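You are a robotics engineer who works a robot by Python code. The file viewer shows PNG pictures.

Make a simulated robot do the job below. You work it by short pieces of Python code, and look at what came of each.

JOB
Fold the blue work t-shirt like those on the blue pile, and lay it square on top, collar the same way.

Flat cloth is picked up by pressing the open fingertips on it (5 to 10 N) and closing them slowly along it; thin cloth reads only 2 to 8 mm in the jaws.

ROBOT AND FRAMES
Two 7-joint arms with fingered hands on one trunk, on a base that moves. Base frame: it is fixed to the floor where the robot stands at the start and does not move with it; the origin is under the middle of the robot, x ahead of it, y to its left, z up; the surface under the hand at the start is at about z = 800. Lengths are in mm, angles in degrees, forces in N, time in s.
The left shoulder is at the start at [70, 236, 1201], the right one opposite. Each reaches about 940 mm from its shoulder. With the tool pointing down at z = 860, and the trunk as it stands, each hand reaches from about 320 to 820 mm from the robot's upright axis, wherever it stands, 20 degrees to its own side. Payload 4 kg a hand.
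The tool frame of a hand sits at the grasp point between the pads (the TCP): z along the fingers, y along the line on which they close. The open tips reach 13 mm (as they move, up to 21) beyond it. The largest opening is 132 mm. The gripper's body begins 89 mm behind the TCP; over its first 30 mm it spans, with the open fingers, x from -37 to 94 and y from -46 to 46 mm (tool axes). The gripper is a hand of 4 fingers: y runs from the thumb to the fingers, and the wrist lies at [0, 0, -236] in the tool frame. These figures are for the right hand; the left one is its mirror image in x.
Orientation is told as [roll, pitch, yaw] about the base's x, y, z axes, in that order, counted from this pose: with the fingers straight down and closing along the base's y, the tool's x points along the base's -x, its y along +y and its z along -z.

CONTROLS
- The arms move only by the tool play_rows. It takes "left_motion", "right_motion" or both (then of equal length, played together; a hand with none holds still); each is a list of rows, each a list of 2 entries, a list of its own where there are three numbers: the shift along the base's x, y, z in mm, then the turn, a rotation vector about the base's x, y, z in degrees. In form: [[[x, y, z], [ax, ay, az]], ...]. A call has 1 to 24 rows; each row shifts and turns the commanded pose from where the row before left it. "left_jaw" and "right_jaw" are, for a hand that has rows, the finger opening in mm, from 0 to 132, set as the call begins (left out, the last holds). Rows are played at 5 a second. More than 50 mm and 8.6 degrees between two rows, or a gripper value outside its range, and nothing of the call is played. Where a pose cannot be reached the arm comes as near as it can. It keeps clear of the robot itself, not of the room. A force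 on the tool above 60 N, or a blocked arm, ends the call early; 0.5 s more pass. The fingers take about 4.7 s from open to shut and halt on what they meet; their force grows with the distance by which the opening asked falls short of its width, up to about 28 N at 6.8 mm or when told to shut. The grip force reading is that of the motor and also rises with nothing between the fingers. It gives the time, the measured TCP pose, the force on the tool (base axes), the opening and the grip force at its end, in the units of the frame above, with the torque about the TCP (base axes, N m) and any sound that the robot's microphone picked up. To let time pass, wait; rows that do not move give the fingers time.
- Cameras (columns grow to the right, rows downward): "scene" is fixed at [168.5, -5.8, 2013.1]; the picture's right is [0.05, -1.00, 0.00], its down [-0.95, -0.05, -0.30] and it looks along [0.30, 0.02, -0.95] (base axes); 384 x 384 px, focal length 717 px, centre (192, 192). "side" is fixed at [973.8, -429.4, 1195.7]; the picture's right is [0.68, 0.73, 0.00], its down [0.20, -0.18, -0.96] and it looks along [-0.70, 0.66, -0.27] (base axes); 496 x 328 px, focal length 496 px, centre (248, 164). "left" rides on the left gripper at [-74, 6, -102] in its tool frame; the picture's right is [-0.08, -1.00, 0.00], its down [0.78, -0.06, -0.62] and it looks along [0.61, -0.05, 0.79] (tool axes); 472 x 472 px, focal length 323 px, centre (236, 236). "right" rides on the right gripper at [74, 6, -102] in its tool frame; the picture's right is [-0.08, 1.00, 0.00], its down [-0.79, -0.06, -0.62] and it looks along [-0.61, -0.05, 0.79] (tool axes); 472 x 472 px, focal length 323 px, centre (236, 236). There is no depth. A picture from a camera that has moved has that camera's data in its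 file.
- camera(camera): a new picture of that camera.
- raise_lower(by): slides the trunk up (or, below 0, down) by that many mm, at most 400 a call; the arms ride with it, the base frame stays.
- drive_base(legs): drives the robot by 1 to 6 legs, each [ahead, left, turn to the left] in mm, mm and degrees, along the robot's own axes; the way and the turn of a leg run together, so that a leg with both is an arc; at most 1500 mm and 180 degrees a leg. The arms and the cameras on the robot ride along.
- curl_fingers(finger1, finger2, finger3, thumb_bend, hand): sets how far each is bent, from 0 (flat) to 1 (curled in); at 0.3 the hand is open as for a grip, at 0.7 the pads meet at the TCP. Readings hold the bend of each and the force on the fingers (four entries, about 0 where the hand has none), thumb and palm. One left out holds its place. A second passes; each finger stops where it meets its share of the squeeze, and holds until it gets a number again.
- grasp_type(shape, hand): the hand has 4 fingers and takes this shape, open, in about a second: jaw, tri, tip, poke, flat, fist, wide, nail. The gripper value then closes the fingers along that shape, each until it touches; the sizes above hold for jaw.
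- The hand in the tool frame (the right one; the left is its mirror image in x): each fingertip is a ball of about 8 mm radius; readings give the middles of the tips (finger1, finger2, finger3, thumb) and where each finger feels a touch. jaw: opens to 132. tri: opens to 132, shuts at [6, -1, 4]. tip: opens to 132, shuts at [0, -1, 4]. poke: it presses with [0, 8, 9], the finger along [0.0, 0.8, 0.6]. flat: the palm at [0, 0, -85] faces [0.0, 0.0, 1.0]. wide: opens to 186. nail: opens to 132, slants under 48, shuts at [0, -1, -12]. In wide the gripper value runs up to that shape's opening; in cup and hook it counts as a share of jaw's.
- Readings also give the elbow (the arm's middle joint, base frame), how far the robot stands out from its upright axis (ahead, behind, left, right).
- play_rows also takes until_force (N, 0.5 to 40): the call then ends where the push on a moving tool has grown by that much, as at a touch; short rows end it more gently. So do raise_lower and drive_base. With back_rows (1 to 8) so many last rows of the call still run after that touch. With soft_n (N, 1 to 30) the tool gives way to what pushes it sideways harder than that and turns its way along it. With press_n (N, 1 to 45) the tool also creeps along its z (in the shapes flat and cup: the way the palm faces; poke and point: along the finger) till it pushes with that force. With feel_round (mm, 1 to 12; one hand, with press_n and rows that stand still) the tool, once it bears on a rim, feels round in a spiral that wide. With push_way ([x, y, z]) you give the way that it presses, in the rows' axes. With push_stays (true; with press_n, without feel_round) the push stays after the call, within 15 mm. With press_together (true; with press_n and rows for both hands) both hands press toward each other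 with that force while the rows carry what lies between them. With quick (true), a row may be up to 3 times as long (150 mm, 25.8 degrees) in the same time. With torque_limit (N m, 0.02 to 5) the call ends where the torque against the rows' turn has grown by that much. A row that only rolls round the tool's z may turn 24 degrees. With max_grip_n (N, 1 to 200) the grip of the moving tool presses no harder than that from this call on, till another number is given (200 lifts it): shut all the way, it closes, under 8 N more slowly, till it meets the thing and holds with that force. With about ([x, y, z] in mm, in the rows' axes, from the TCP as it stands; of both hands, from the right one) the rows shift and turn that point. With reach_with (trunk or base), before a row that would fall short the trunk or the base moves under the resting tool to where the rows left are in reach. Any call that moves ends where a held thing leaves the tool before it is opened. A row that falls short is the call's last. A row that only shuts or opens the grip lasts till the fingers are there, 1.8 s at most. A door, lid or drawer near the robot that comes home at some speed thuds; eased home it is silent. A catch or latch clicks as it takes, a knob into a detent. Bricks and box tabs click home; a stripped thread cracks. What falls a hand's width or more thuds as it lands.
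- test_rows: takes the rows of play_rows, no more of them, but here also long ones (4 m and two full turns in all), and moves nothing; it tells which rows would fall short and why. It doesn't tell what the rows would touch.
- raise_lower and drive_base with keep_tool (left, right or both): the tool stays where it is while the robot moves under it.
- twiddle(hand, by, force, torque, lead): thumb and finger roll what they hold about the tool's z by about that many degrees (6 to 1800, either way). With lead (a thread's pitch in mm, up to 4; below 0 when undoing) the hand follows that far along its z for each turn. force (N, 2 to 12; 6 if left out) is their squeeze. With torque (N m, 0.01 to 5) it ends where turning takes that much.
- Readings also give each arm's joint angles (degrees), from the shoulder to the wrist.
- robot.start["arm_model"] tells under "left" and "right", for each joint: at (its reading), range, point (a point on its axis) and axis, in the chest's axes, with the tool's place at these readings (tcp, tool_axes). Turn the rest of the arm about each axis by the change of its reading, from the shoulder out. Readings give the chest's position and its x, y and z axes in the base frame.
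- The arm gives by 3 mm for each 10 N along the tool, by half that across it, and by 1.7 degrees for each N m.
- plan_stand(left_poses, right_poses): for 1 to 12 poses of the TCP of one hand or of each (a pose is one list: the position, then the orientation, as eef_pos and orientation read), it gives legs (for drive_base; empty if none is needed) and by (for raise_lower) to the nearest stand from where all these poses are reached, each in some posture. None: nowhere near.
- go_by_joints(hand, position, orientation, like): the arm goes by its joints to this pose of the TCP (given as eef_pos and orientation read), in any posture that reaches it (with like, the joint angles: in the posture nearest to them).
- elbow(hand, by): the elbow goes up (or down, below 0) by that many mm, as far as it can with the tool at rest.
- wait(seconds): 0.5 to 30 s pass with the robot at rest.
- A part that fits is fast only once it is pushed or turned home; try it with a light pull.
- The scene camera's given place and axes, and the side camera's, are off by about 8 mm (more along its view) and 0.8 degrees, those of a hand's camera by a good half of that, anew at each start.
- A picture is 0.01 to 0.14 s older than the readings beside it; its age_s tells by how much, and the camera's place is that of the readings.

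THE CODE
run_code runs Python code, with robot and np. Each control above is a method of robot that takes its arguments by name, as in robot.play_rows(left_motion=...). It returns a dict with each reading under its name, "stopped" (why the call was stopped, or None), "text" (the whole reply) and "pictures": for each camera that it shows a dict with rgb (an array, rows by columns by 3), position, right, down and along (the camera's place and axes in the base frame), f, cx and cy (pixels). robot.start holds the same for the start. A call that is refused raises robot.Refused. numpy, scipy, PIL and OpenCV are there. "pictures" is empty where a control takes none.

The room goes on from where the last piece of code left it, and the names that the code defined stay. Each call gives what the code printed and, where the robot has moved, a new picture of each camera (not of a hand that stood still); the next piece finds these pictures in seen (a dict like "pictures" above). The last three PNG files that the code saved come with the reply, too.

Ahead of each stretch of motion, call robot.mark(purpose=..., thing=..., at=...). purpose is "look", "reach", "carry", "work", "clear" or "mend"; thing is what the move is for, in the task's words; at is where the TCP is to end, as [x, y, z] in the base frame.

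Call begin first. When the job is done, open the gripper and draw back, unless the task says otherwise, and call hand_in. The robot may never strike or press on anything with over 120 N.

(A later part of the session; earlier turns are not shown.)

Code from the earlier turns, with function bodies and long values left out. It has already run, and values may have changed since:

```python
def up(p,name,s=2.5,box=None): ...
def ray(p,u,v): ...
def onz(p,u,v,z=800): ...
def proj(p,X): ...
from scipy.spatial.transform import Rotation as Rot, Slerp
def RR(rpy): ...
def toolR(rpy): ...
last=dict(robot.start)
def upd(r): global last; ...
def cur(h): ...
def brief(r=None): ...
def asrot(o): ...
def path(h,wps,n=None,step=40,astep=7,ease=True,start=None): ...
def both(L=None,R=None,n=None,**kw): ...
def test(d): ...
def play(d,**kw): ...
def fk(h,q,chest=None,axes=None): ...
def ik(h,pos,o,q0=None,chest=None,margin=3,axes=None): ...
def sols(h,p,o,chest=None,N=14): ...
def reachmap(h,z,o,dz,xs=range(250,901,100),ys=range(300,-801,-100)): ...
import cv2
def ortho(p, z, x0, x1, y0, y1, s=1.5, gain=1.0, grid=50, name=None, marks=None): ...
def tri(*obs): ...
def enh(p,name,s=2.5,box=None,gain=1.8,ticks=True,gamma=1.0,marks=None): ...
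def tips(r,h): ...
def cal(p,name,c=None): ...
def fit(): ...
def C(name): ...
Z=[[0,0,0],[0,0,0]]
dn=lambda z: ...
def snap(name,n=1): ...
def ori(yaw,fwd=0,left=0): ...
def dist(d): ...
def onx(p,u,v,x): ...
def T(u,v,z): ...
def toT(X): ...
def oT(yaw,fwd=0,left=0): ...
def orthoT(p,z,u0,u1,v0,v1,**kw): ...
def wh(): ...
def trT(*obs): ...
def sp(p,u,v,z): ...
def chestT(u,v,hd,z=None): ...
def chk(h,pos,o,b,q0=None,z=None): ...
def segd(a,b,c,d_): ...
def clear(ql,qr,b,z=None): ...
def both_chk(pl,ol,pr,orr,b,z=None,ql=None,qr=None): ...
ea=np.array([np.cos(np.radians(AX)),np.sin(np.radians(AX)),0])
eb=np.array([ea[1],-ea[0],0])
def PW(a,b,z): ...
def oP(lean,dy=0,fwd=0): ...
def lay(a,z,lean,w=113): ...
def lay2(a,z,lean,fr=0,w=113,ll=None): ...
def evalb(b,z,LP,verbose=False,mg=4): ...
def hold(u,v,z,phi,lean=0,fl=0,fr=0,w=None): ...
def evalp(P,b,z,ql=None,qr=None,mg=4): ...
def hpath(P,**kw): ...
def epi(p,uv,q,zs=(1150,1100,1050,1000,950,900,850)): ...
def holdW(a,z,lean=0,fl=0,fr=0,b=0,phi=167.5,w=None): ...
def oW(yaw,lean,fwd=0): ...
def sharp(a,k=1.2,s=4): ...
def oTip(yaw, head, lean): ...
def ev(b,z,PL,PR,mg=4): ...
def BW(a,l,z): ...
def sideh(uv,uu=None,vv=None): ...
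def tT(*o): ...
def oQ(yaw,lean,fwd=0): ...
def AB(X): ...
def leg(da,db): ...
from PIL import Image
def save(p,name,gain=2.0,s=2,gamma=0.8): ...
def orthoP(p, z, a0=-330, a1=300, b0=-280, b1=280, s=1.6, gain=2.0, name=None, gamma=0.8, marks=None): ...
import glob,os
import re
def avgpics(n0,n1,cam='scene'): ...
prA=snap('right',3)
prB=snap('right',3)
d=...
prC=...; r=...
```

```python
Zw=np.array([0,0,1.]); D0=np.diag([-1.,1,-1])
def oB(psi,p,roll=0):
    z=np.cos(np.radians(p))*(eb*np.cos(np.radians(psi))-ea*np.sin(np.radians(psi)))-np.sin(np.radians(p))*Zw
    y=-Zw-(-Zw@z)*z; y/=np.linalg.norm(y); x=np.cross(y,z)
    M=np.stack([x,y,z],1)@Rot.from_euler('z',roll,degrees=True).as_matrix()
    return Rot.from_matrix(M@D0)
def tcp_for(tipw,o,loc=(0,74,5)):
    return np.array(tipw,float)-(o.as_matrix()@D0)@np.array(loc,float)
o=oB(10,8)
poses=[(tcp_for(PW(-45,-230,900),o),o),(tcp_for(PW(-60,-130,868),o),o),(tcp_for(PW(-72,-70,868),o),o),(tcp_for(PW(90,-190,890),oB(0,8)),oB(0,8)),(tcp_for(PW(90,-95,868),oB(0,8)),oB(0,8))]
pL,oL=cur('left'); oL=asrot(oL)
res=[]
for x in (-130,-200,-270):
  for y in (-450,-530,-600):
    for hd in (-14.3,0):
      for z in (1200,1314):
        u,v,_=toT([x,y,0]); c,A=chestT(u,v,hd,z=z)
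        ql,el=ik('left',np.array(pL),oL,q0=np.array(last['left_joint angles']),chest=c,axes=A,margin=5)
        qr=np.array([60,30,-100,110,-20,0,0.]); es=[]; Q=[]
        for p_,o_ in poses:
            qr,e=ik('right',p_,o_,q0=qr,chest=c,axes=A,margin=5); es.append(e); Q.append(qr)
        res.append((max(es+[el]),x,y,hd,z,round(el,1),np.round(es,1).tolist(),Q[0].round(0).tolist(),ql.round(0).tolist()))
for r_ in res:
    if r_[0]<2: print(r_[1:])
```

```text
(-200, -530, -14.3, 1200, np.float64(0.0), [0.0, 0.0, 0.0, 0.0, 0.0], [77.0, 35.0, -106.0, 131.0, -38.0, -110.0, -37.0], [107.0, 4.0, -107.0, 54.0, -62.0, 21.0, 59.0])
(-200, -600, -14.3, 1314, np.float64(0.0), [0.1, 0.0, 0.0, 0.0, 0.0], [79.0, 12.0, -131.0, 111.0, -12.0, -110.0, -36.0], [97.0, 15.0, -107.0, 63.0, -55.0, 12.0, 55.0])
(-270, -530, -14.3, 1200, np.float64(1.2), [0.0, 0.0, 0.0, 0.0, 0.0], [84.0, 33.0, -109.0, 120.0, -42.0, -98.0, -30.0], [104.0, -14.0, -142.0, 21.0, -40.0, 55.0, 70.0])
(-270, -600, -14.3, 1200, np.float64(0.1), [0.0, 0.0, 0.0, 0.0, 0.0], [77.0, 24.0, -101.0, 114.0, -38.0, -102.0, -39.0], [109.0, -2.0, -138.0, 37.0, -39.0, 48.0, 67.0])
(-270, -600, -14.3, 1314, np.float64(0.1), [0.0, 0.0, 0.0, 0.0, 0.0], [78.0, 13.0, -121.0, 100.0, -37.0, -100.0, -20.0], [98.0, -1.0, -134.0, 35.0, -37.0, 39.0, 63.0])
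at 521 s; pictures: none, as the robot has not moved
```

```python
res=[]
for p_ in (15,25):
  o=oB(5,p_); o2=oB(0,p_)
  poses=[(tcp_for(PW(-60,-225,890),o),o),(tcp_for(PW(-70,-130,868),o),o),(tcp_for(PW(-78,-70,868),o),o),(tcp_for(PW(90,-190,895),o2),o2),(tcp_for(PW(90,-95,868),o2),o2)]
  for x in (-100,-160,-220):
    for y in (-520,-580,-640):
      for hd in (-14.3,0):
        for z in (1240,1314):
          u,v,_=toT([x,y,0]); c,A=chestT(u,v,hd,z=z)
          ql,el=ik('left',np.array(pL),oL,q0=np.array(last['left_joint angles']),chest=c,axes=A,margin=8)
          qr=np.array([80,20,-115,110,-35,-90,-20.]); es=[]; Q=[]
          for pp_,o_ in poses:
              qr,e=ik('right',pp_,o_,q0=qr,chest=c,axes=A,margin=8); es.append(e); Q.append(qr)
          if max(es+[el])<1: print(p_,x,y,hd,z,Q[0].round(0).tolist(),Q[3].round(0).tolist(),ql.round(0).tolist())
```

```text
15 -160 -520 -14.3 1240 [85.0, 37.0, -121.0, 134.0, -40.0, -102.0, -25.0] [94.0, 9.0, -137.0, 119.0, 31.0, -100.0, -75.0] [102.0, 10.0, -100.0, 68.0, -64.0, 9.0, 64.0]
15 -160 -580 -14.3 1240 [76.0, 31.0, -112.0, 130.0, -34.0, -106.0, -37.0] [74.0, 11.0, -106.0, 112.0, -23.0, -101.0, -52.0] [102.0, 18.0, -99.0, 74.0, -64.0, 9.0, 61.0]
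15 -160 -640 -14.3 1314 [71.0, 17.0, -117.0, 115.0, -34.0, -107.0, -29.0] [70.0, -3.0, -113.0, 94.0, -30.0, -98.0, -38.0] [96.0, 26.0, -103.0, 78.0, -58.0, 5.0, 56.0]
15 -220 -520 -14.3 1240 [93.0, 33.0, -125.0, 126.0, -43.0, -92.0, -17.0] [87.0, 17.0, -126.0, 112.0, 18.0, -90.0, -75.0] [105.0, -1.0, -115.0, 47.0, -55.0, 26.0, 61.0]
15 -220 -520 -14.3 1314 [91.0, 21.0, -139.0, 116.0, -39.0, -93.0, -5.0] [38.0, 15.0, -90.0, 96.0, 76.0, -51.0, -164.0] [97.0, -1.0, -115.0, 46.0, -51.0, 21.0, 60.0]
15 -220 -580 -14.3 1240 [81.0, 30.0, -111.0, 122.0, -39.0, -96.0, -32.0] [78.0, 11.0, -107.0, 104.0, -26.0, -91.0, -48.0] [104.0, 8.0, -110.0, 54.0, -58.0, 22.0, 55.0]
15 -220 -640 -14.3 1240 [74.0, 23.0, -104.0, 116.0, -37.0, -99.0, -40.0] [75.0, 2.0, -103.0, 95.0, -28.0, -92.0, -49.0] [104.0, 16.0, -109.0, 58.0, -60.0, 20.0, 51.0]
15 -220 -640 -14.3 1314 [76.0, 15.0, -118.0, 107.0, -38.0, -97.0, -25.0] [75.0, -4.0, -115.0, 86.0, -31.0, -88.0, -34.0] [97.0, 17.0, -110.0, 58.0, -54.0, 17.0, 51.0]
15 -220 -640 0 1240 [72.0, 40.0, -105.0, 126.0, -28.0, -107.0, -43.0] [72.0, 19.0, -101.0, 107.0, -21.0, -101.0, -55.0] [106.0, -13.0, -136.0, 36.0, -35.0, 48.0, 66.0]
15 -220 -640 0 1314 [72.0, 33.0, -116.0, 117.0, -33.0, -106.0, -27.0] [72.0, 14.0, -110.0, 98.0, -27.0, -97.0, -39.0] [98.0, -14.0, -137.0, 34.0, -33.0, 43.0, 65.0]
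25 -100 -520 -14.3 1314 [78.0, 36.0, -124.0, 133.0, -38.0, -100.0, -23.0] [79.0, 15.0, -128.0, 120.0, 12.0, -98.0, -66.0] [95.0, 16.0, -99.0, 85.0, -61.0, -3.0, 71.0]
25 -100 -580 -14.3 1314 [69.0, 31.0, -114.0, 129.0, -32.0, -104.0, -36.0] [64.0, 11.0, -106.0, 112.0, -23.0, -100.0, -53.0] [95.0, 25.0, -99.0, 90.0, -60.0, -3.0, 68.0]
25 -100 -640 -14.3 1314 [62.0, 23.0, -107.0, 123.0, -29.0, -107.0, -44.0] [61.0, 2.0, -102.0, 102.0, -26.0, -100.0, -54.0] [95.0, 33.0, -99.0, 94.0, -60.0, -2.0, 63.0]
25 -160 -520 -14.3 1240 [74.0, 48.0, -102.0, 135.0, -32.0, -89.0, -48.0] [67.0, 26.0, -96.0, 120.0, -13.0, -93.0, -73.0] [102.0, 10.0, -100.0, 68.0, -64.0, 9.0, 64.0]
25 -160 -520 -14.3 1314 [85.0, 33.0, -126.0, 126.0, -41.0, -90.0, -18.0] [75.0, 20.0, -116.0, 112.0, -3.0, -89.0, -63.0] [96.0, 10.0, -103.0, 68.0, -58.0, 5.0, 63.0]
25 -160 -580 -14.3 1240 [64.0, 38.0, -93.0, 131.0, -26.0, -96.0, -60.0] [63.0, 15.0, -91.0, 112.0, -18.0, -95.0, -71.0] [102.0, 18.0, -99.0, 74.0, -64.0, 9.0, 61.0]
25 -160 -580 -14.3 1314 [72.0, 31.0, -111.0, 122.0, -37.0, -94.0, -33.0] [68.0, 12.0, -104.0, 104.0, -26.0, -91.0, -51.0] [96.0, 18.0, -102.0, 74.0, -58.0, 4.0, 60.0]
25 -160 -580 0 1314 [71.0, 46.0, -116.0, 131.0, -30.0, -102.0, -33.0] [66.0, 28.0, -105.0, 115.0, -16.0, -99.0, -55.0] [98.0, -7.0, -111.0, 53.0, -52.0, 18.0, 56.0]
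25 -160 -640 -14.3 1240 [59.0, 28.0, -88.0, 125.0, -27.0, -101.0, -63.0] [62.0, 5.0, -89.0, 103.0, -22.0, -97.0, -69.0] [102.0, 26.0, -99.0, 78.0, -65.0, 9.0, 57.0]
25 -160 -640 -14.3 1314 [65.0, 23.0, -103.0, 116.0, -36.0, -98.0, -41.0] [65.0, 2.0, -101.0, 95.0, -28.0, -91.0, -52.0] [96.0, 26.0, -103.0, 78.0, -58.0, 5.0, 56.0]
25 -160 -640 0 1314 [63.0, 39.0, -106.0, 126.0, -25.0, -105.0, -43.0] [62.0, 19.0, -98.0, 106.0, -20.0, -100.0, -56.0] [97.0, 1.0, -109.0, 58.0, -53.0, 17.0, 52.0]
25 -220 -520 -14.3 1240 [80.0, 42.0, -102.0, 125.0, -49.0, -80.0, -31.0] [67.0, 24.0, -89.0, 110.0, -29.0, -84.0, -62.0] [105.0, -1.0, -115.0, 47.0, -55.0, 26.0, 61.0]
25 -220 -520 -14.3 1314 [94.0, 27.0, -135.0, 117.0, -34.0, -79.0, -17.0] [77.0, 18.0, -111.0, 103.0, -24.0, -79.0, -47.0] [97.0, -1.0, -115.0, 46.0, -51.0, 21.0, 60.0]
25 -220 -580 -14.3 1240 [64.0, 36.0, -86.0, 121.0, -43.0, -88.0, -49.0] [66.0, 15.0, -88.0, 103.0, -26.0, -86.0, -67.0] [104.0, 8.0, -110.0, 54.0, -58.0, 22.0, 55.0]
25 -220 -580 -14.3 1314 [80.0, 27.0, -115.0, 113.0, -41.0, -84.0, -26.0] [73.0, 9.0, -105.0, 95.0, -34.0, -81.0, -42.0] [97.0, 9.0, -111.0, 54.0, -53.0, 17.0, 55.0]
25 -220 -640 -14.3 1240 [60.0, 26.0, -82.0, 115.0, -41.0, -93.0, -55.0] [66.0, 5.0, -88.0, 94.0, -28.0, -87.0, -65.0] [104.0, 16.0, -109.0, 58.0, -60.0, 20.0, 51.0]
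25 -220 -640 -14.3 1314 [71.0, 21.0, -104.0, 107.0, -42.0, -88.0, -34.0] [70.0, 0.0, -102.0, 86.0, -33.0, -81.0, -45.0] [97.0, 17.0, -110.0, 58.0, -54.0, 17.0, 51.0]
25 -220 -640 0 1240 [58.0, 45.0, -85.0, 127.0, -20.0, -98.0, -65.0] [62.0, 22.0, -84.0, 107.0, -17.0, -96.0, -73.0] [106.0, -13.0, -136.0, 36.0, -35.0, 48.0, 66.0]
25 -220 -640 0 1314 [65.0, 40.0, -101.0, 118.0, -33.0, -96.0, -40.0] [65.0, 19.0, -97.0, 99.0, -24.0, -91.0, -54.0] [98.0, -14.0, -137.0, 34.0, -33.0, 43.0, 65.0]
at 521 s; pictures: none, as the robot has not moved
```

```python
import json
j=json.load(open('pics/1410_right.json')); print(j)
cands=[]
for f in glob.glob('pics/*.json'):
    if 'left' in f or 'right' in f:
        j=json.load(open(f))
        try: P=np.array(j['position']); al=np.array(j['along']); ri=np.array(j['right']); dn=np.array(j['down'])
        except Exception as e: continue
        d_=np.array([-480,-590,100.])-P; zc=d_@al
        if zc>0 and abs(d_@ri/zc)<0.7 and abs(d_@dn/zc)<0.7: cands.append((int(re.findall(r'(\d+)_',f)[0]),f,round(236+323*d_@ri/zc),round(236+323*d_@dn/zc)))
cands.sort(); print(len(cands),cands[::max(1,len(cands)//20)])
```

```text
{'position': [607.5, -504.3, 1046.3], 'right': [0.0749, 0.9421, -0.3267], 'down': [0.6724, 0.1942, 0.7143], 'along': [0.7364, -0.2733, -0.619], 'f': 322.7, 'cx': 236.0, 'cy': 236.0, 'age_s': 0.049}
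133 [(0, 'pics/000_left.json', 383, 277), (18, 'pics/018_left.json', 376, 296), (269, 'pics/269_left.json', 166, 364), (290, 'pics/290_left.json', 147, 304), (463, 'pics/463_left.json', 384, 362), (488, 'pics/488_left.json', 240, 395), (498, 'pics/498_left.json', 240, 395), (517, 'pics/517_left.json', 235, 406), (532, 'pics/532_left.json', 227, 387), (547, 'pics/547_left.json', 228, 389), (564, 'pics/564_left.json', 234, 374), (598, 'pics/598_right.json', 96, 397), (607, 'pics/607_right.json', 96, 397), (621, 'pics/621_right.json', 96, 397), (631, 'pics/631_right.json', 157, 346), (648, 'pics/648_right.json', 321, 358), (711, 'pics/711_right.json', 321, 358), (717, 'pics/717_right.json', 321, 358), (747, 'pics/747_right.json', 323, 339), (776, 'pics/776_right.json', 323, 339), (826, 'pics/826_right.json', 323, 339), (842, 'pics/842_right.json', 429, 346), (852, 'pics/852_right.json', 429, 346)]
at 521 s; pictures: none, as the robot has not moved
```

```python
def loadp(n,h):
    j=json.load(open(f'pics/{n:03d}_{h}.json')); p={k:(np.array(v) if isinstance(v,list) else v) for k,v in j.items()}
    p['rgb']=np.array(Image.open(f'pics/{n:03d}_{h}.png').convert('RGB')); return p
mk=[np.array([x,y,0.]) for x in(-480,-170) for y in(-900,-590,-280)]
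ims=[enh(loadp(n,h),None,s=1.3,gain=2.2,ticks=False,marks=mk) for n,h in[(0,'left'),(269,'left'),(631,'right'),(842,'right')]]
Image.fromarray(np.vstack([np.hstack(ims[:2]),np.hstack(ims[2:])])).save('a.png')
```

```text
at 521 s; pictures: a.png
```

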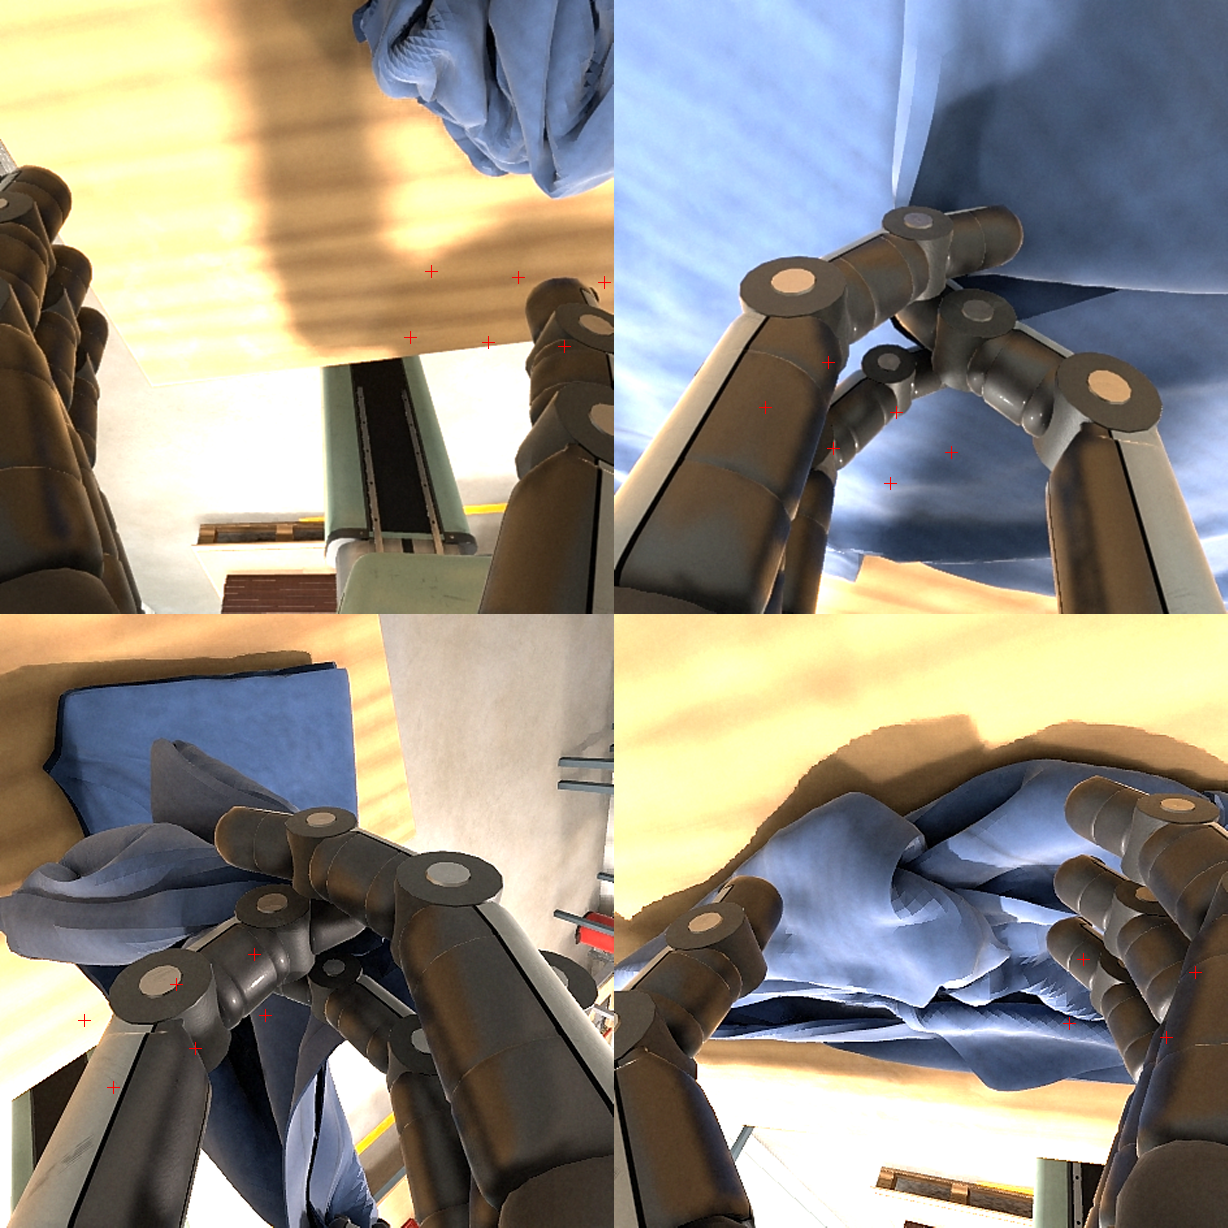

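```python
robot.mark(purpose='mend',thing='blue work t-shirt: tuck near side in',at=tcp_for(PW(-72,-215,900),oB(5,18)).round(0).tolist())
r=upd(robot.drive_base(legs=[[-263,38,-14.3]],keep_tool='left')); brief(r); print(last['robot x, y, heading'],last['chest position'],last['left_fingertips'])
oT_=oB(5,18)
p1=tcp_for(PW(-62,-235,905),oT_)
print(AB(cur('right')[0]),AB(p1))
d=both(R=[(p1+np.array([-10,0,60]),oB(5,35,roll=25)),(p1,oT_)],step=36,astep=7.5)
print(len(d['right_motion'])); r=test(d)
```

```text
t 526.8 stopped None
  left [525.4, -561.2, 1016.5] [18.2, 15.2, -176.0] F [-0.5, 0.3, 0.0] open 0.0 grip 27.7 J [94.5, 15.8, -99.3, 70.1, -60.4, 3.5, 57.7]
  right [164.7, -758.5, 1089.7] [5.2, 11.9, -11.8] F [-0.6, 0.6, -0.9] open 132.1 grip 0.0 J [126.9, 52.8, -114.1, 138.4, -70.7, 29.8, 98.6]
[-169.6, -566.5, 0.4] [-165.5, -569.4, 1310.9] [[-23.2, -11.5, -2.0], [-0.5, 13.0, 8.1], [22.8, -13.2, -0.6], [0.1, -2.1, -0.9]]
[-146. -413. 1090.] [ -64. -217.  977.]
20
right hand would fall short: row 17, 18, 19, 20 (row 17: the arm would meet the robot's body; short by 8.0 mm and 4.0 degrees; another posture of the arm reaches the last pose; with reach_with the robot looks for a place from which the rows are in reach)
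right fingertips at the last pose, as now bent (base frame): [[339.0, -691.0, 905.0], [340.0, -668.0, 905.0], [341.0, -645.0, 905.0], [385.0, -671.0, 1048.0]]
at 527 s; pictures: scene, right, side
```

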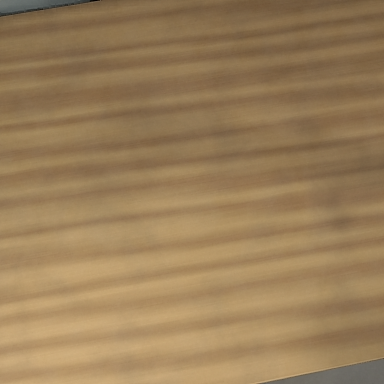

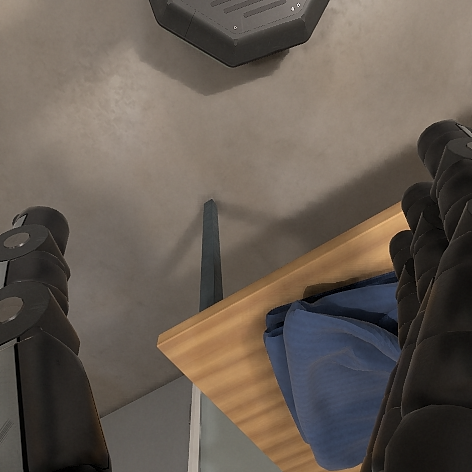

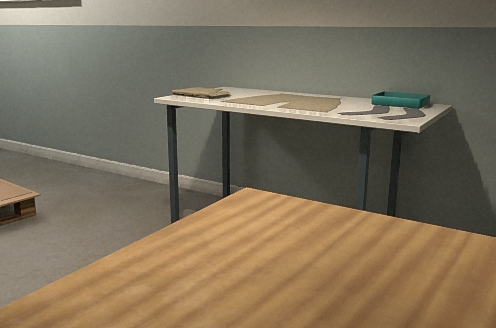

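```python
prD=snap('right',4)
enh(prD,'r.png',s=5,box=(240,250,420,472),gain=2.6,gamma=0.8)
for p_,psi,b0,z0 in [(18,5,-205,890),(25,5,-215,895),(25,0,-215,895),(30,0,-215,895),(22,-5,-215,895)]:
    o=oB(psi,p_)
    p1=tcp_for(PW(-70,b0,z0),o); p2=tcp_for(PW(-72,-130,868),o); p3=tcp_for(PW(-76,-70,868),o)
    d=both(R=[(p1+np.array([-15,-20,55]),oB(psi,45,roll=30)),(p1,o),(p2,o),(p3,o)],step=45,astep=8.2)
    print(p_,psi,b0,len(d['right_motion'])); r=robot.test_rows(**d) if len(d['right_motion'])<=24 else test(d); print(r['text'].split('\n')[0])
```

```text
18 5 -205 22
right hand would fall short: row 17, 18 (row 17: joint 3, 5 at its end (1 is at the shoulder); short by 11.0 mm and 7.0 degrees; another posture of the arm reaches the last pose; with reach_with the robot looks for a place from which the rows are in reach)
25 5 -215 21
right hand would fall short: row 17 (row 17: joint 3, 5 at its end (1 is at the shoulder); short by 15.0 mm and 6.0 degrees; another posture of the arm reaches the last pose; with reach_with the robot looks for a place from which the rows are in reach)
25 0 -215 22
right hand would fall short: row 18 (row 18: joint 3, 5 at its end (1 is at the shoulder); short by 9.0 mm and 3.0 degrees; another posture of the arm reaches the last pose; with reach_with the robot looks for a place from which the rows are in reach)
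30 0 -215 21
every row is in reach
22 -5 -215 22
right hand would fall short: row 19, 20, 21, 22 (row 19: joint 3 at its end (1 is at the shoulder); short by 25.0 mm and 0.0 degrees; another posture of the arm reaches the last pose; with reach_with the robot looks for a place from which the rows are in reach)
at 527 s; pictures: scene, side, r.png
```

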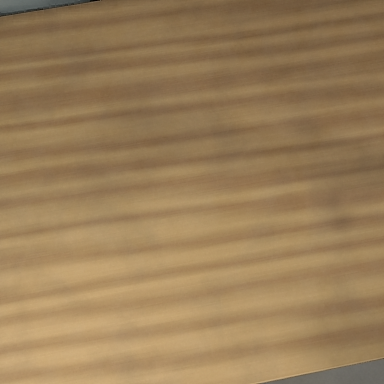

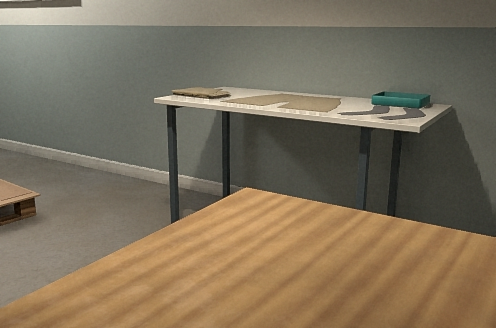

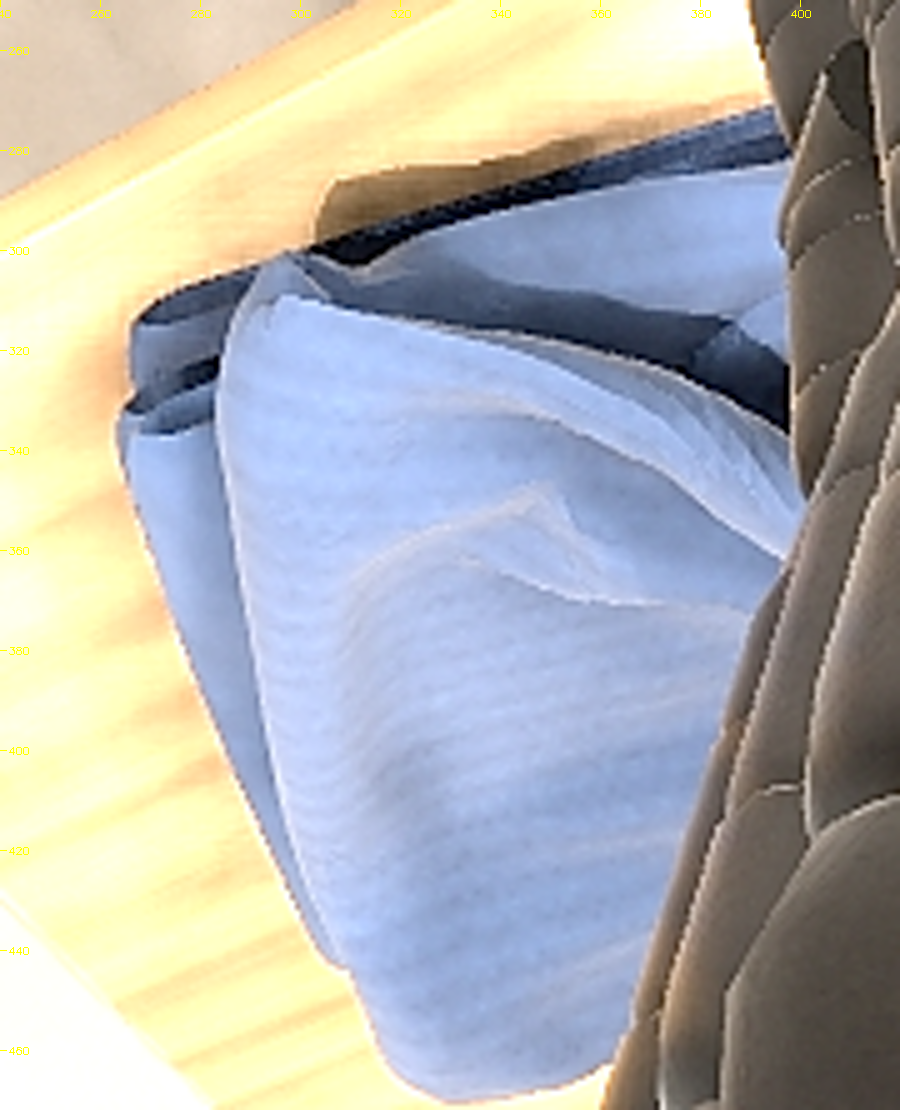

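```python
def ray(p,u,v):
    d=p['along']+(u-p['cx'])/p['f']*p['right']+(v-p['cy'])/p['f']*p['down']; return d/np.linalg.norm(d)
def curve_tri(pA,ptsA,pB,polyB):
    # for each point in A find where its ray meets the polyline of B
    polyB=np.array(polyB,float); dense=np.concatenate([np.linspace(polyB[i],polyB[i+1],40) for i in range(len(polyB)-1)])
    for u,v in ptsA:
        d=ray(pA,u,v); ts=np.linspace(80,600,1041); X=pA['position']+ts[:,None]*d; uv=proj(pB,X)
        e=np.linalg.norm(uv[:,None]-dense[None],axis=2).min(1); i=e.argmin(); print((u,v),AB(X[i]),round(e[i],1))
print('upper'); curve_tri(prD,[(297,309),(320,314),(340,316),(360,320),(380,327),(397,337)],prC,np.array([(290,145),(305,141),(350,150),(420,174),(480,200),(540,235),(620,305),(700,385),(775,455)])/2)
print('lower'); curve_tri(prD,[(297,301),(312,304),(320,298),(340,292),(370,285),(396,282)],prC,np.array([(290,145),(305,141),(350,150),(420,172),(480,168),(560,166),(640,169),(700,153),(760,146),(868,145)])/2)
print('wing'); curve_tri(prD,[(386,314)],prC,np.array([(550,235),(580,220),(640,212),(672,197)])/2)
```

```text
upper
(297, 309) [-124. -175.  869.] 0.2
(320, 314) [ -99. -168.  883.] 0.2
(340, 316) [ -76. -159.  886.] 0.3
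(360, 320) [ -54. -148.  892.] 0.1
(380, 327) [ -34. -136.  902.] 0.3
(397, 337) [ -21. -126.  915.] 0.4
lower
(297, 301) [-121. -175.  852.] 0.2
(312, 304) [-103. -170.  862.] 0.2
(320, 298) [ -89. -165.  849.] 0.3
(340, 292) [ -60. -158.  842.] 0.2
(370, 285) [ -18. -156.  845.] 0.0
(396, 282) [  14. -153.  851.] 0.4
wing
(386, 314) [ -14. -126.  874.] 0.4
at 527 s; pictures: none, as the robot has not moved
```

```python
c=np.array(last['chest position']); A=np.array(last['chest axes']); q0=np.array(last['right_joint angles'])
for p_,psi,b0 in [(20,3,-215),(24,3,-220)]:
    o=oB(psi,p_); p1=tcp_for(PW(-68,b0,888),o)
    q1,e=ik('right',p1,o,q0=np.array([72,32,-108,124,-33,-96,-38.]),chest=c,axes=A,margin=5); print(p_,q1.round(0),e)
    for s in np.linspace(0,1,9):
        q=q0+(q1-q0)*s; p,Tm,pts=fk('right',q,c,A)
        print('  ',AB(p),'tip',AB(p+Tm@np.array([0,74,5])),'thumb',AB(p+Tm@np.array([0,-76,4])),'cam',AB(p+Tm@np.array([94,6,-102])),'wrist',pts[5].round(0),'elbow',pts[3].round(0))
```

```text
20 [  85.   26. -128.  121.  -37.  -94.  -19.] 0.012110693456918639
   [-146. -416. 1091.] tip [ -74. -399. 1093.] thumb [-218. -436. 1080.] cam [-132. -487. 1210.] wrist [ 203. -790. 1321.] elbow [   97. -1063.  1440.]
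   [-129. -366. 1055.] tip [ -55. -367. 1061.] thumb [-204. -365. 1041.] cam [-139. -460. 1157.] wrist [ 213. -775. 1289.] elbow [  121. -1049.  1429.]
   [-113. -319. 1025.] tip [ -41. -338. 1027.] thumb [-185. -298. 1013.] cam [-145. -427. 1106.] wrist [ 219. -759. 1255.] elbow [  144. -1034.  1414.]
   [ -97. -277. 1000.] tip [ -31. -311.  993.] thumb [-164. -240.  998.] cam [-150. -391. 1060.] wrist [ 221. -744. 1219.] elbow [  164. -1018.  1395.]
   [ -85. -242.  980.] tip [ -27. -284.  960.] thumb [-142. -194.  993.] cam [-153. -355. 1022.] wrist [ 218. -729. 1183.] elbow [  183. -1002.  1373.]
   [ -75. -215.  967.] tip [ -28. -259.  930.] thumb [-122. -164.  997.] cam [-156. -324.  997.] wrist [ 210. -714. 1146.] elbow [ 198. -985. 1348.]
   [ -69. -197.  959.] tip [ -36. -238.  906.] thumb [-103. -149. 1007.] cam [-158. -301.  983.] wrist [ 197. -700. 1109.] elbow [ 210. -967. 1321.]
   [ -67. -190.  956.] tip [ -49. -222.  892.] thumb [ -86. -150. 1018.] cam [-159. -291.  981.] wrist [ 180. -685. 1074.] elbow [ 218. -949. 1292.]
   [ -69. -194.  959.] tip [ -68. -215.  888.] thumb [ -71. -165. 1029.] cam [-158. -297.  989.] wrist [ 159. -670. 1040.] elbow [ 223. -931. 1261.]
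24 [  83.   29. -123.  122.  -35.  -90.  -25.] 0.011056654853109096
   [-146. -416. 1091.] tip [ -74. -399. 1093.] thumb [-218. -436. 1080.] cam [-132. -487. 1210.] wrist [ 203. -790. 1321.] elbow [   97. -1063.  1440.]
   [-127. -368. 1057.] tip [ -53. -370. 1064.] thumb [-201. -366. 1041.] cam [-139. -461. 1159.] wrist [ 213. -775. 1291.] elbow [  120. -1051.  1427.]
   [-108. -322. 1028.] tip [ -37. -343. 1033.] thumb [-179. -300. 1015.] cam [-145. -429. 1110.] wrist [ 218. -761. 1258.] elbow [  141. -1038.  1411.]
   [ -90. -282. 1005.] tip [ -25. -317. 1000.] thumb [-155. -242. 1001.] cam [-148. -393. 1064.] wrist [ 220. -746. 1224.] elbow [  160. -1024.  1391.]
   [ -76. -247.  986.] tip [ -20. -292.  968.] thumb [-132. -197.  997.] cam [-150. -356. 1028.] wrist [ 218. -731. 1189.] elbow [  177. -1011.  1369.]
   [ -66. -220.  972.] tip [ -21. -267.  938.] thumb [-112. -166. 1001.] cam [-152. -324. 1003.] wrist [ 211. -716. 1154.] elbow [ 191. -996. 1344.]
   [ -62. -201.  963.] tip [ -29. -244.  913.] thumb [ -95. -150. 1009.] cam [-155. -301.  990.] wrist [ 200. -701. 1120.] elbow [ 202. -981. 1316.]
   [ -63. -192.  959.] tip [ -45. -227.  896.] thumb [ -81. -148. 1018.] cam [-157. -290.  987.] wrist [ 184. -686. 1086.] elbow [ 210. -966. 1287.]
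   [ -69. -195.  958.] tip [ -68. -220.  888.] thumb [ -71. -160. 1025.] cam [-158. -295.  994.] wrist [ 165. -671. 1054.] elbow [ 214. -950. 1256.]
at 527 s; pictures: none, as the robot has not moved
```

```python
oT_=oB(3,20); p1=tcp_for(PW(-68,-213,888),oT_)
eul=oT_.as_euler('xyz',degrees=True); print(eul, asrot(cur('right')[1]).as_euler('xyz',degrees=True), last['right_orientation'])
q1,e=ik('right',p1,oT_,q0=np.array([72,34,-106,124,-33,-96,-38.]),chest=c,axes=A,margin=5)
r=upd(robot.go_by_joints(hand='right',position=p1.tolist(),orientation=eul.tolist(),like=q1.tolist())); brief(r)
def tips(h='right'):
    p,o=cur(h); M=asrot(o).as_matrix()@D0
    return [AB(np.array(p)+M@np.array(t)).tolist() for t in last[h+'_fingertips']]
print(tips())
prE=snap('right',3)
a=np.rot90(np.clip(prE['rgb']*2.4/255,0,1)**0.8*255,0).astype(np.uint8); Image.fromarray(cv2.resize(a,None,fx=2,fy=2,interpolation=cv2.INTER_CUBIC)).save('r.png')
```

```text
[-70.    0.   88.8] [  5.2  11.9 -11.8] [5.2, 11.9, -11.8]
t 530.5 stopped None
  left [525.5, -560.2, 1016.9] [18.2, 15.2, -175.9] F [-0.4, 0.2, -0.1] open 0.0 grip 27.8 J [94.6, 15.9, -99.2, 70.4, -60.5, 3.4, 57.8]
  right [382.7, -675.1, 958.5] [-70.0, 0.0, 88.7] F [-0.6, 0.4, -1.2] open 132.1 grip 0.0 J [84.2, 26.2, -127.0, 121.6, -37.8, -94.6, -19.0]
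[[-92.0, -215.0, 888.0], [-68.0, -212.0, 887.0], [-45.0, -211.0, 887.0], [-70.0, -163.0, 1029.0]]
at 531 s; pictures: scene, right, side, r.png
```

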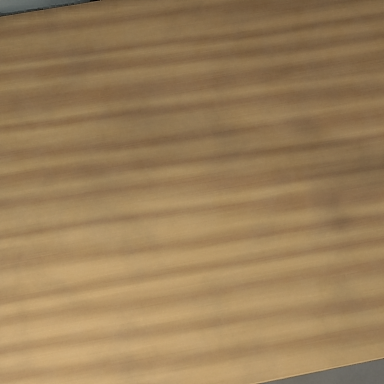

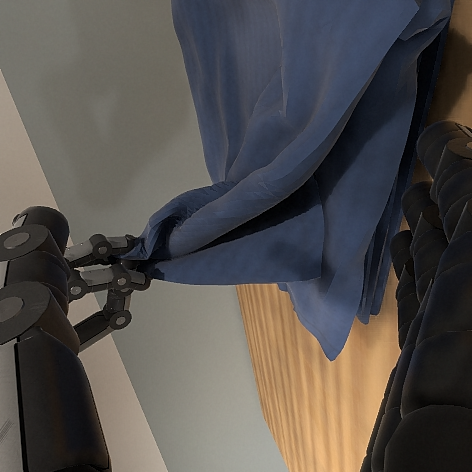

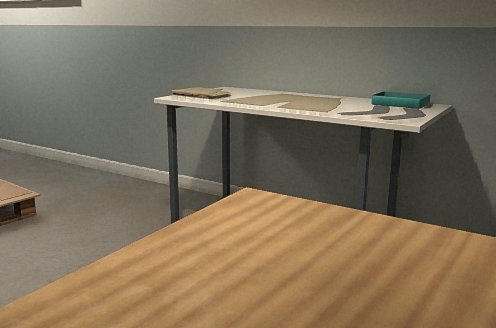

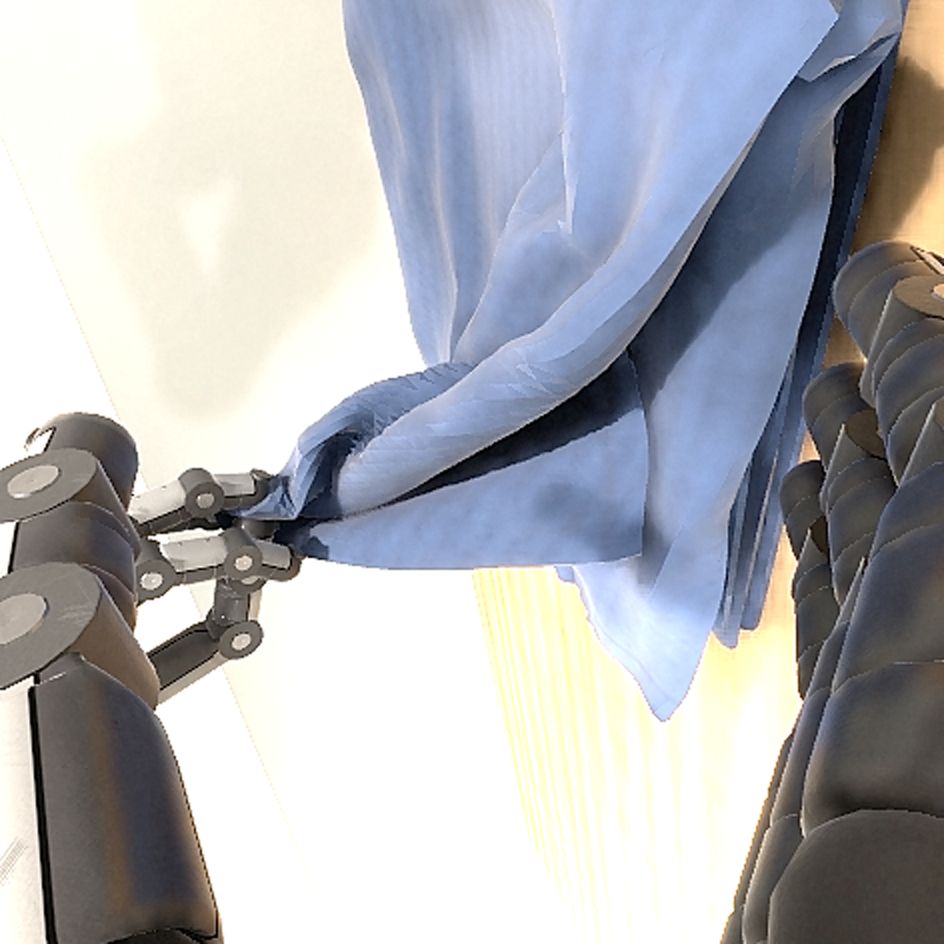

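```python
def rsave(p,name,gain=2.2,s=2):
    a=np.rot90(np.clip(p['rgb']*gain/255,0,1)**0.8*255,-1).astype(np.uint8); Image.fromarray(cv2.resize(np.ascontiguousarray(a),None,fx=s,fy=s,interpolation=cv2.INTER_CUBIC)).save(name)
robot.mark(purpose='mend',thing='blue work t-shirt: slide near side flap inward',at=tcp_for(PW(-76,-72,864),oT_).round(0).tolist())
d=both(R=[(tcp_for(PW(-68,-178,870),oT_),oT_),(tcp_for(PW(-72,-122,869),oT_),oT_)],step=14)
r=test(d)
if 'short' not in r['text']:
    r=play(d,until_force=6); print(tips())
    r=upd(robot.play_rows(right_motion=[[[0,0,-3],[0,0,0]]]*5,until_force=2)); brief(r); print(tips(),last['right_finger forces'])
    prF=snap('right',3); rsave(prF,'r.png')
```

```text
every row is in reach
right fingertips at the last pose, as now bent (base frame): [[453.0, -699.0, 870.0], [454.0, -676.0, 869.0], [454.0, -653.0, 870.0], [504.0, -677.0, 1011.0]]
t 534.9 stopped None
  left [525.3, -560.3, 1016.9] [18.2, 15.2, -175.9] F [-0.4, 0.2, 0.1] open 0.0 grip 27.6 J [94.6, 15.9, -99.2, 70.4, -60.5, 3.4, 57.8]
  right [472.5, -675.9, 941.3] [-69.6, -0.1, 88.9] F [-2.8, -0.2, -0.3] open 132.1 grip 0.1 J [95.1, 13.8, -140.7, 106.5, -33.6, -77.3, -7.5]
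[[-95.0, -126.0, 871.0], [-71.0, -124.0, 870.0], [-49.0, -123.0, 869.0], [-74.0, -73.0, 1012.0]]
t 535.9 stopped stopped in row 2 (right hand): the force on the tool changed by as much as was asked; the commanded pose now lies on the row's line, as far along as the tool got
  left [525.5, -560.2, 1016.6] [18.2, 15.1, -175.9] F [-0.5, 0.1, 0.1] open 0.0 grip 28.4 J [94.6, 15.9, -99.2, 70.4, -60.5, 3.4, 57.8]
  right [473.1, -676.0, 940.6] [-69.7, -0.2, 88.8] F [-2.1, 0.3, -0.2] open 131.9 grip 0.1 J [95.0, 13.7, -140.8, 106.4, -33.4, -77.4, -7.4]
[[-95.0, -125.0, 870.0], [-71.0, -124.0, 869.0], [-49.0, -121.0, 870.0], [-74.0, -73.0, 1011.0]] [0.0, 0.0, 0.1, 0.0, 0.0, 0.1]
at 536 s; pictures: scene, right, side, r.png
```

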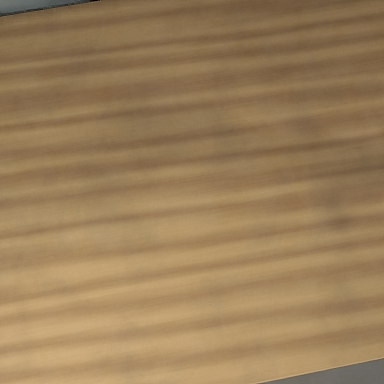

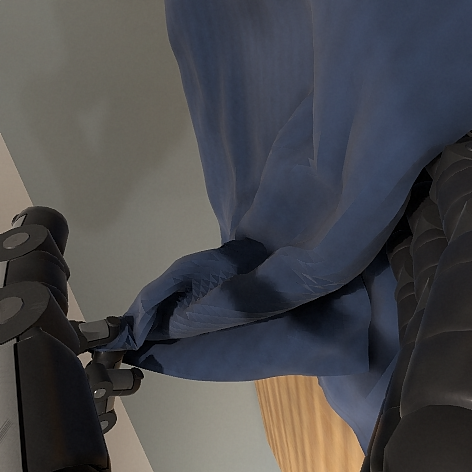

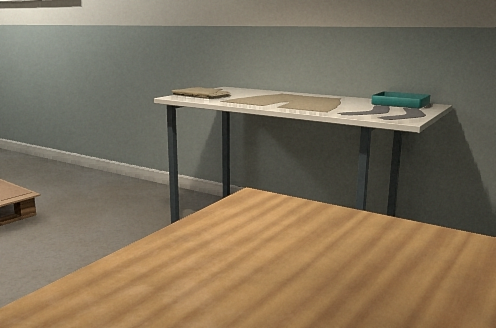

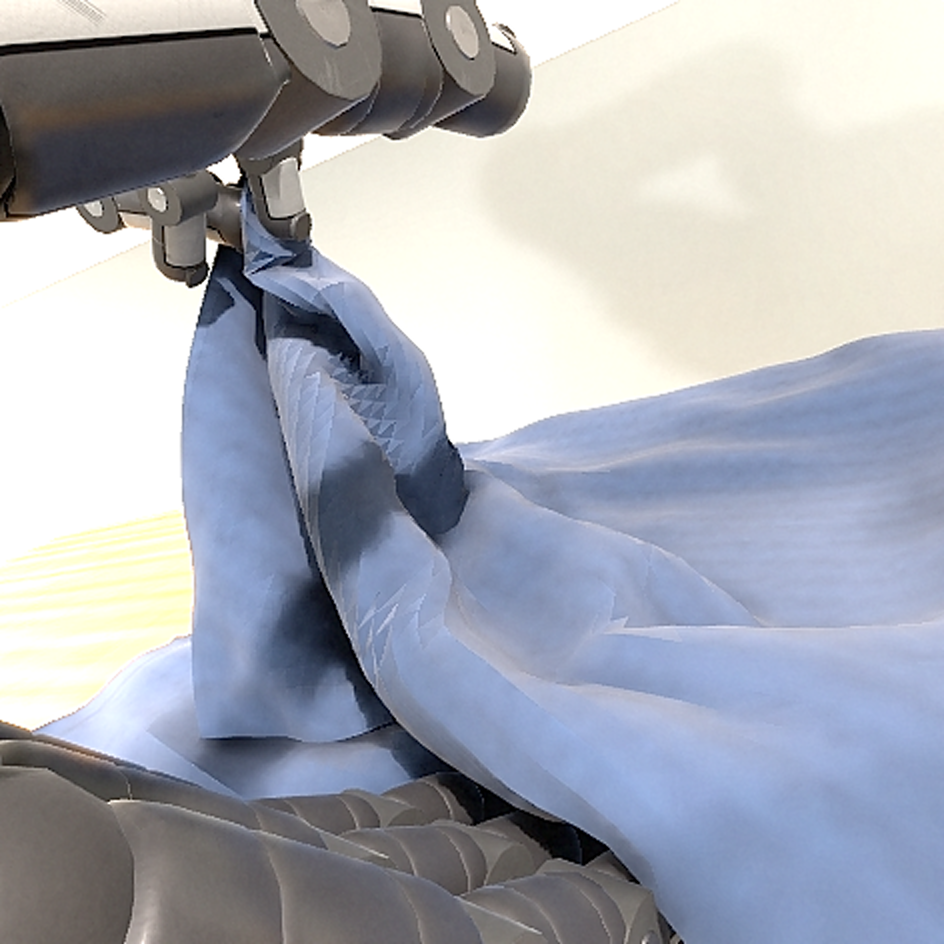

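```python
st=(eb*7-ea*0.6).tolist()
rows=[Z]*3+[[st,[0,0,0]]]*8
r=robot.test_rows(right_motion=rows); print(r['text'])
if 'short' not in r['text']:
    r=upd(robot.play_rows(right_motion=rows,press_n=2.5,push_way=[0,0,-1])); brief(r); print(tips(),last['right_finger forces'])
    prG=snap('right',3); rsave(prG,'r.png')
```

```text
every row is in reach
right fingertips at the last pose, as now bent (base frame): [[509.0, -702.0, 869.0], [509.0, -679.0, 868.0], [511.0, -656.0, 870.0], [560.0, -680.0, 1010.0]]
t 538.6 stopped None
  left [524.8, -559.9, 1017.3] [18.2, 15.2, -175.9] F [-0.1, 0.4, -0.2] open 0.0 grip 27.8 J [94.6, 15.9, -99.2, 70.3, -60.4, 3.4, 57.8]
  right [527.4, -679.2, 942.5] [-69.3, -0.3, 89.0] F [-6.3, 0.6, 4.3] open 132.1 grip 0.1 J [98.9, 8.6, -147.7, 97.8, -25.5, -67.0, -7.9]
[[-100.0, -71.0, 872.0], [-76.0, -70.0, 871.0], [-52.0, -69.0, 871.0], [-79.0, -18.0, 1013.0]] [0.0, 0.0, 0.1, 0.1, 0.1, 0.1]
at 539 s; pictures: scene, right, side, r.png
```

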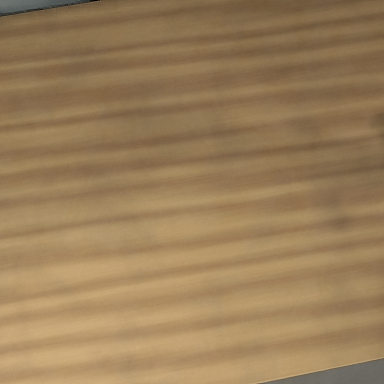

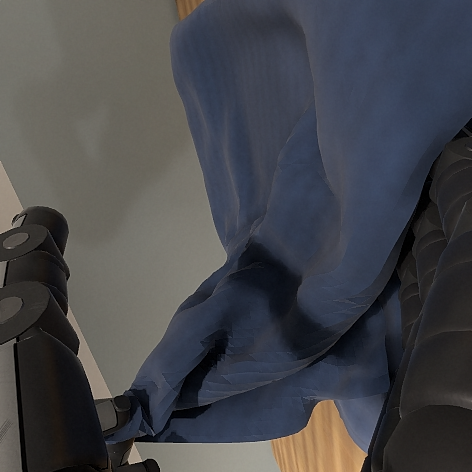

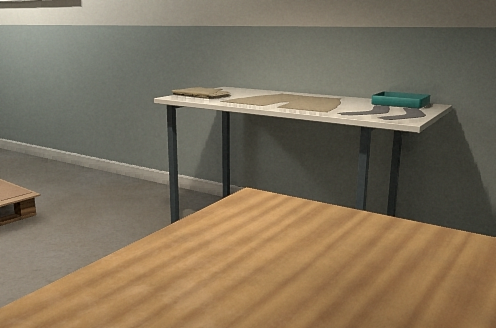

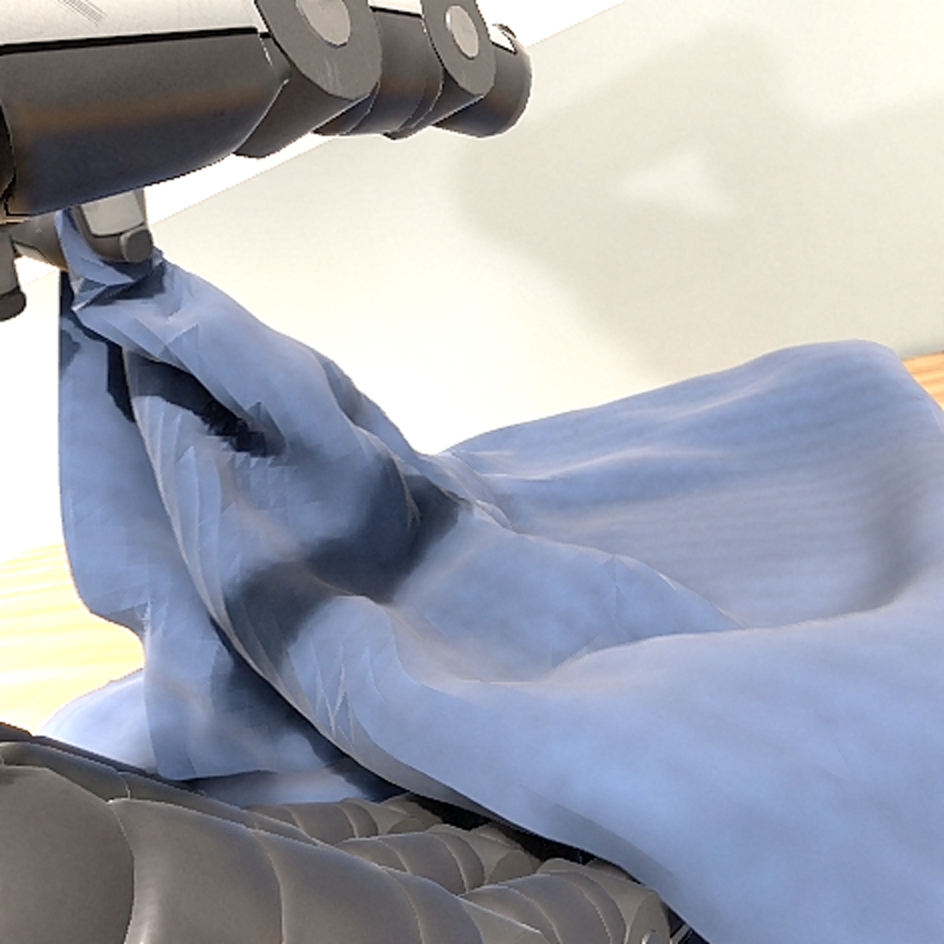

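```python
robot.mark(purpose='clear',thing='blue work t-shirt: fingers out of the fold',at=tcp_for(PW(-62,-213,893),oT_).round(0).tolist())
d=both(R=[(tcp_for(PW(-74,-72,884),oT_),oT_),(tcp_for(PW(-66,-120,888),oT_),oT_),(tcp_for(PW(-62,-213,893),oT_),oT_)],step=14)
r=test(d)
if 'short' not in r['text']:
    r=play(d); print(tips())
    prH=snap('right',3); rsave(prH,'r.png'); rsave(prE,'a.png')
    pl=snap('left',2); save(pl,'l.png',2.3)
```

```text
every row is in reach
right fingertips at the last pose, as now bent (base frame): [[365.0, -692.0, 892.0], [365.0, -669.0, 891.0], [366.0, -646.0, 891.0], [414.0, -670.0, 1034.0]]
t 542.5 stopped None
  left [525.3, -560.2, 1016.9] [18.2, 15.2, -175.9] F [0.1, 0.4, -0.3] open 0.0 grip 27.9 J [94.7, 15.9, -99.1, 70.4, -60.6, 3.5, 57.9]
  right [384.9, -669.7, 962.9] [-70.5, 0.2, 88.6] F [-0.5, 0.0, -1.2] open 132.1 grip 0.1 J [83.8, 26.3, -125.7, 121.5, -36.2, -95.1, -21.8]
[[-87.0, -212.0, 892.0], [-63.0, -211.0, 891.0], [-39.0, -209.0, 891.0], [-65.0, -162.0, 1034.0]]
at 543 s; pictures: scene, right, side, r.png, a.png, l.png
```

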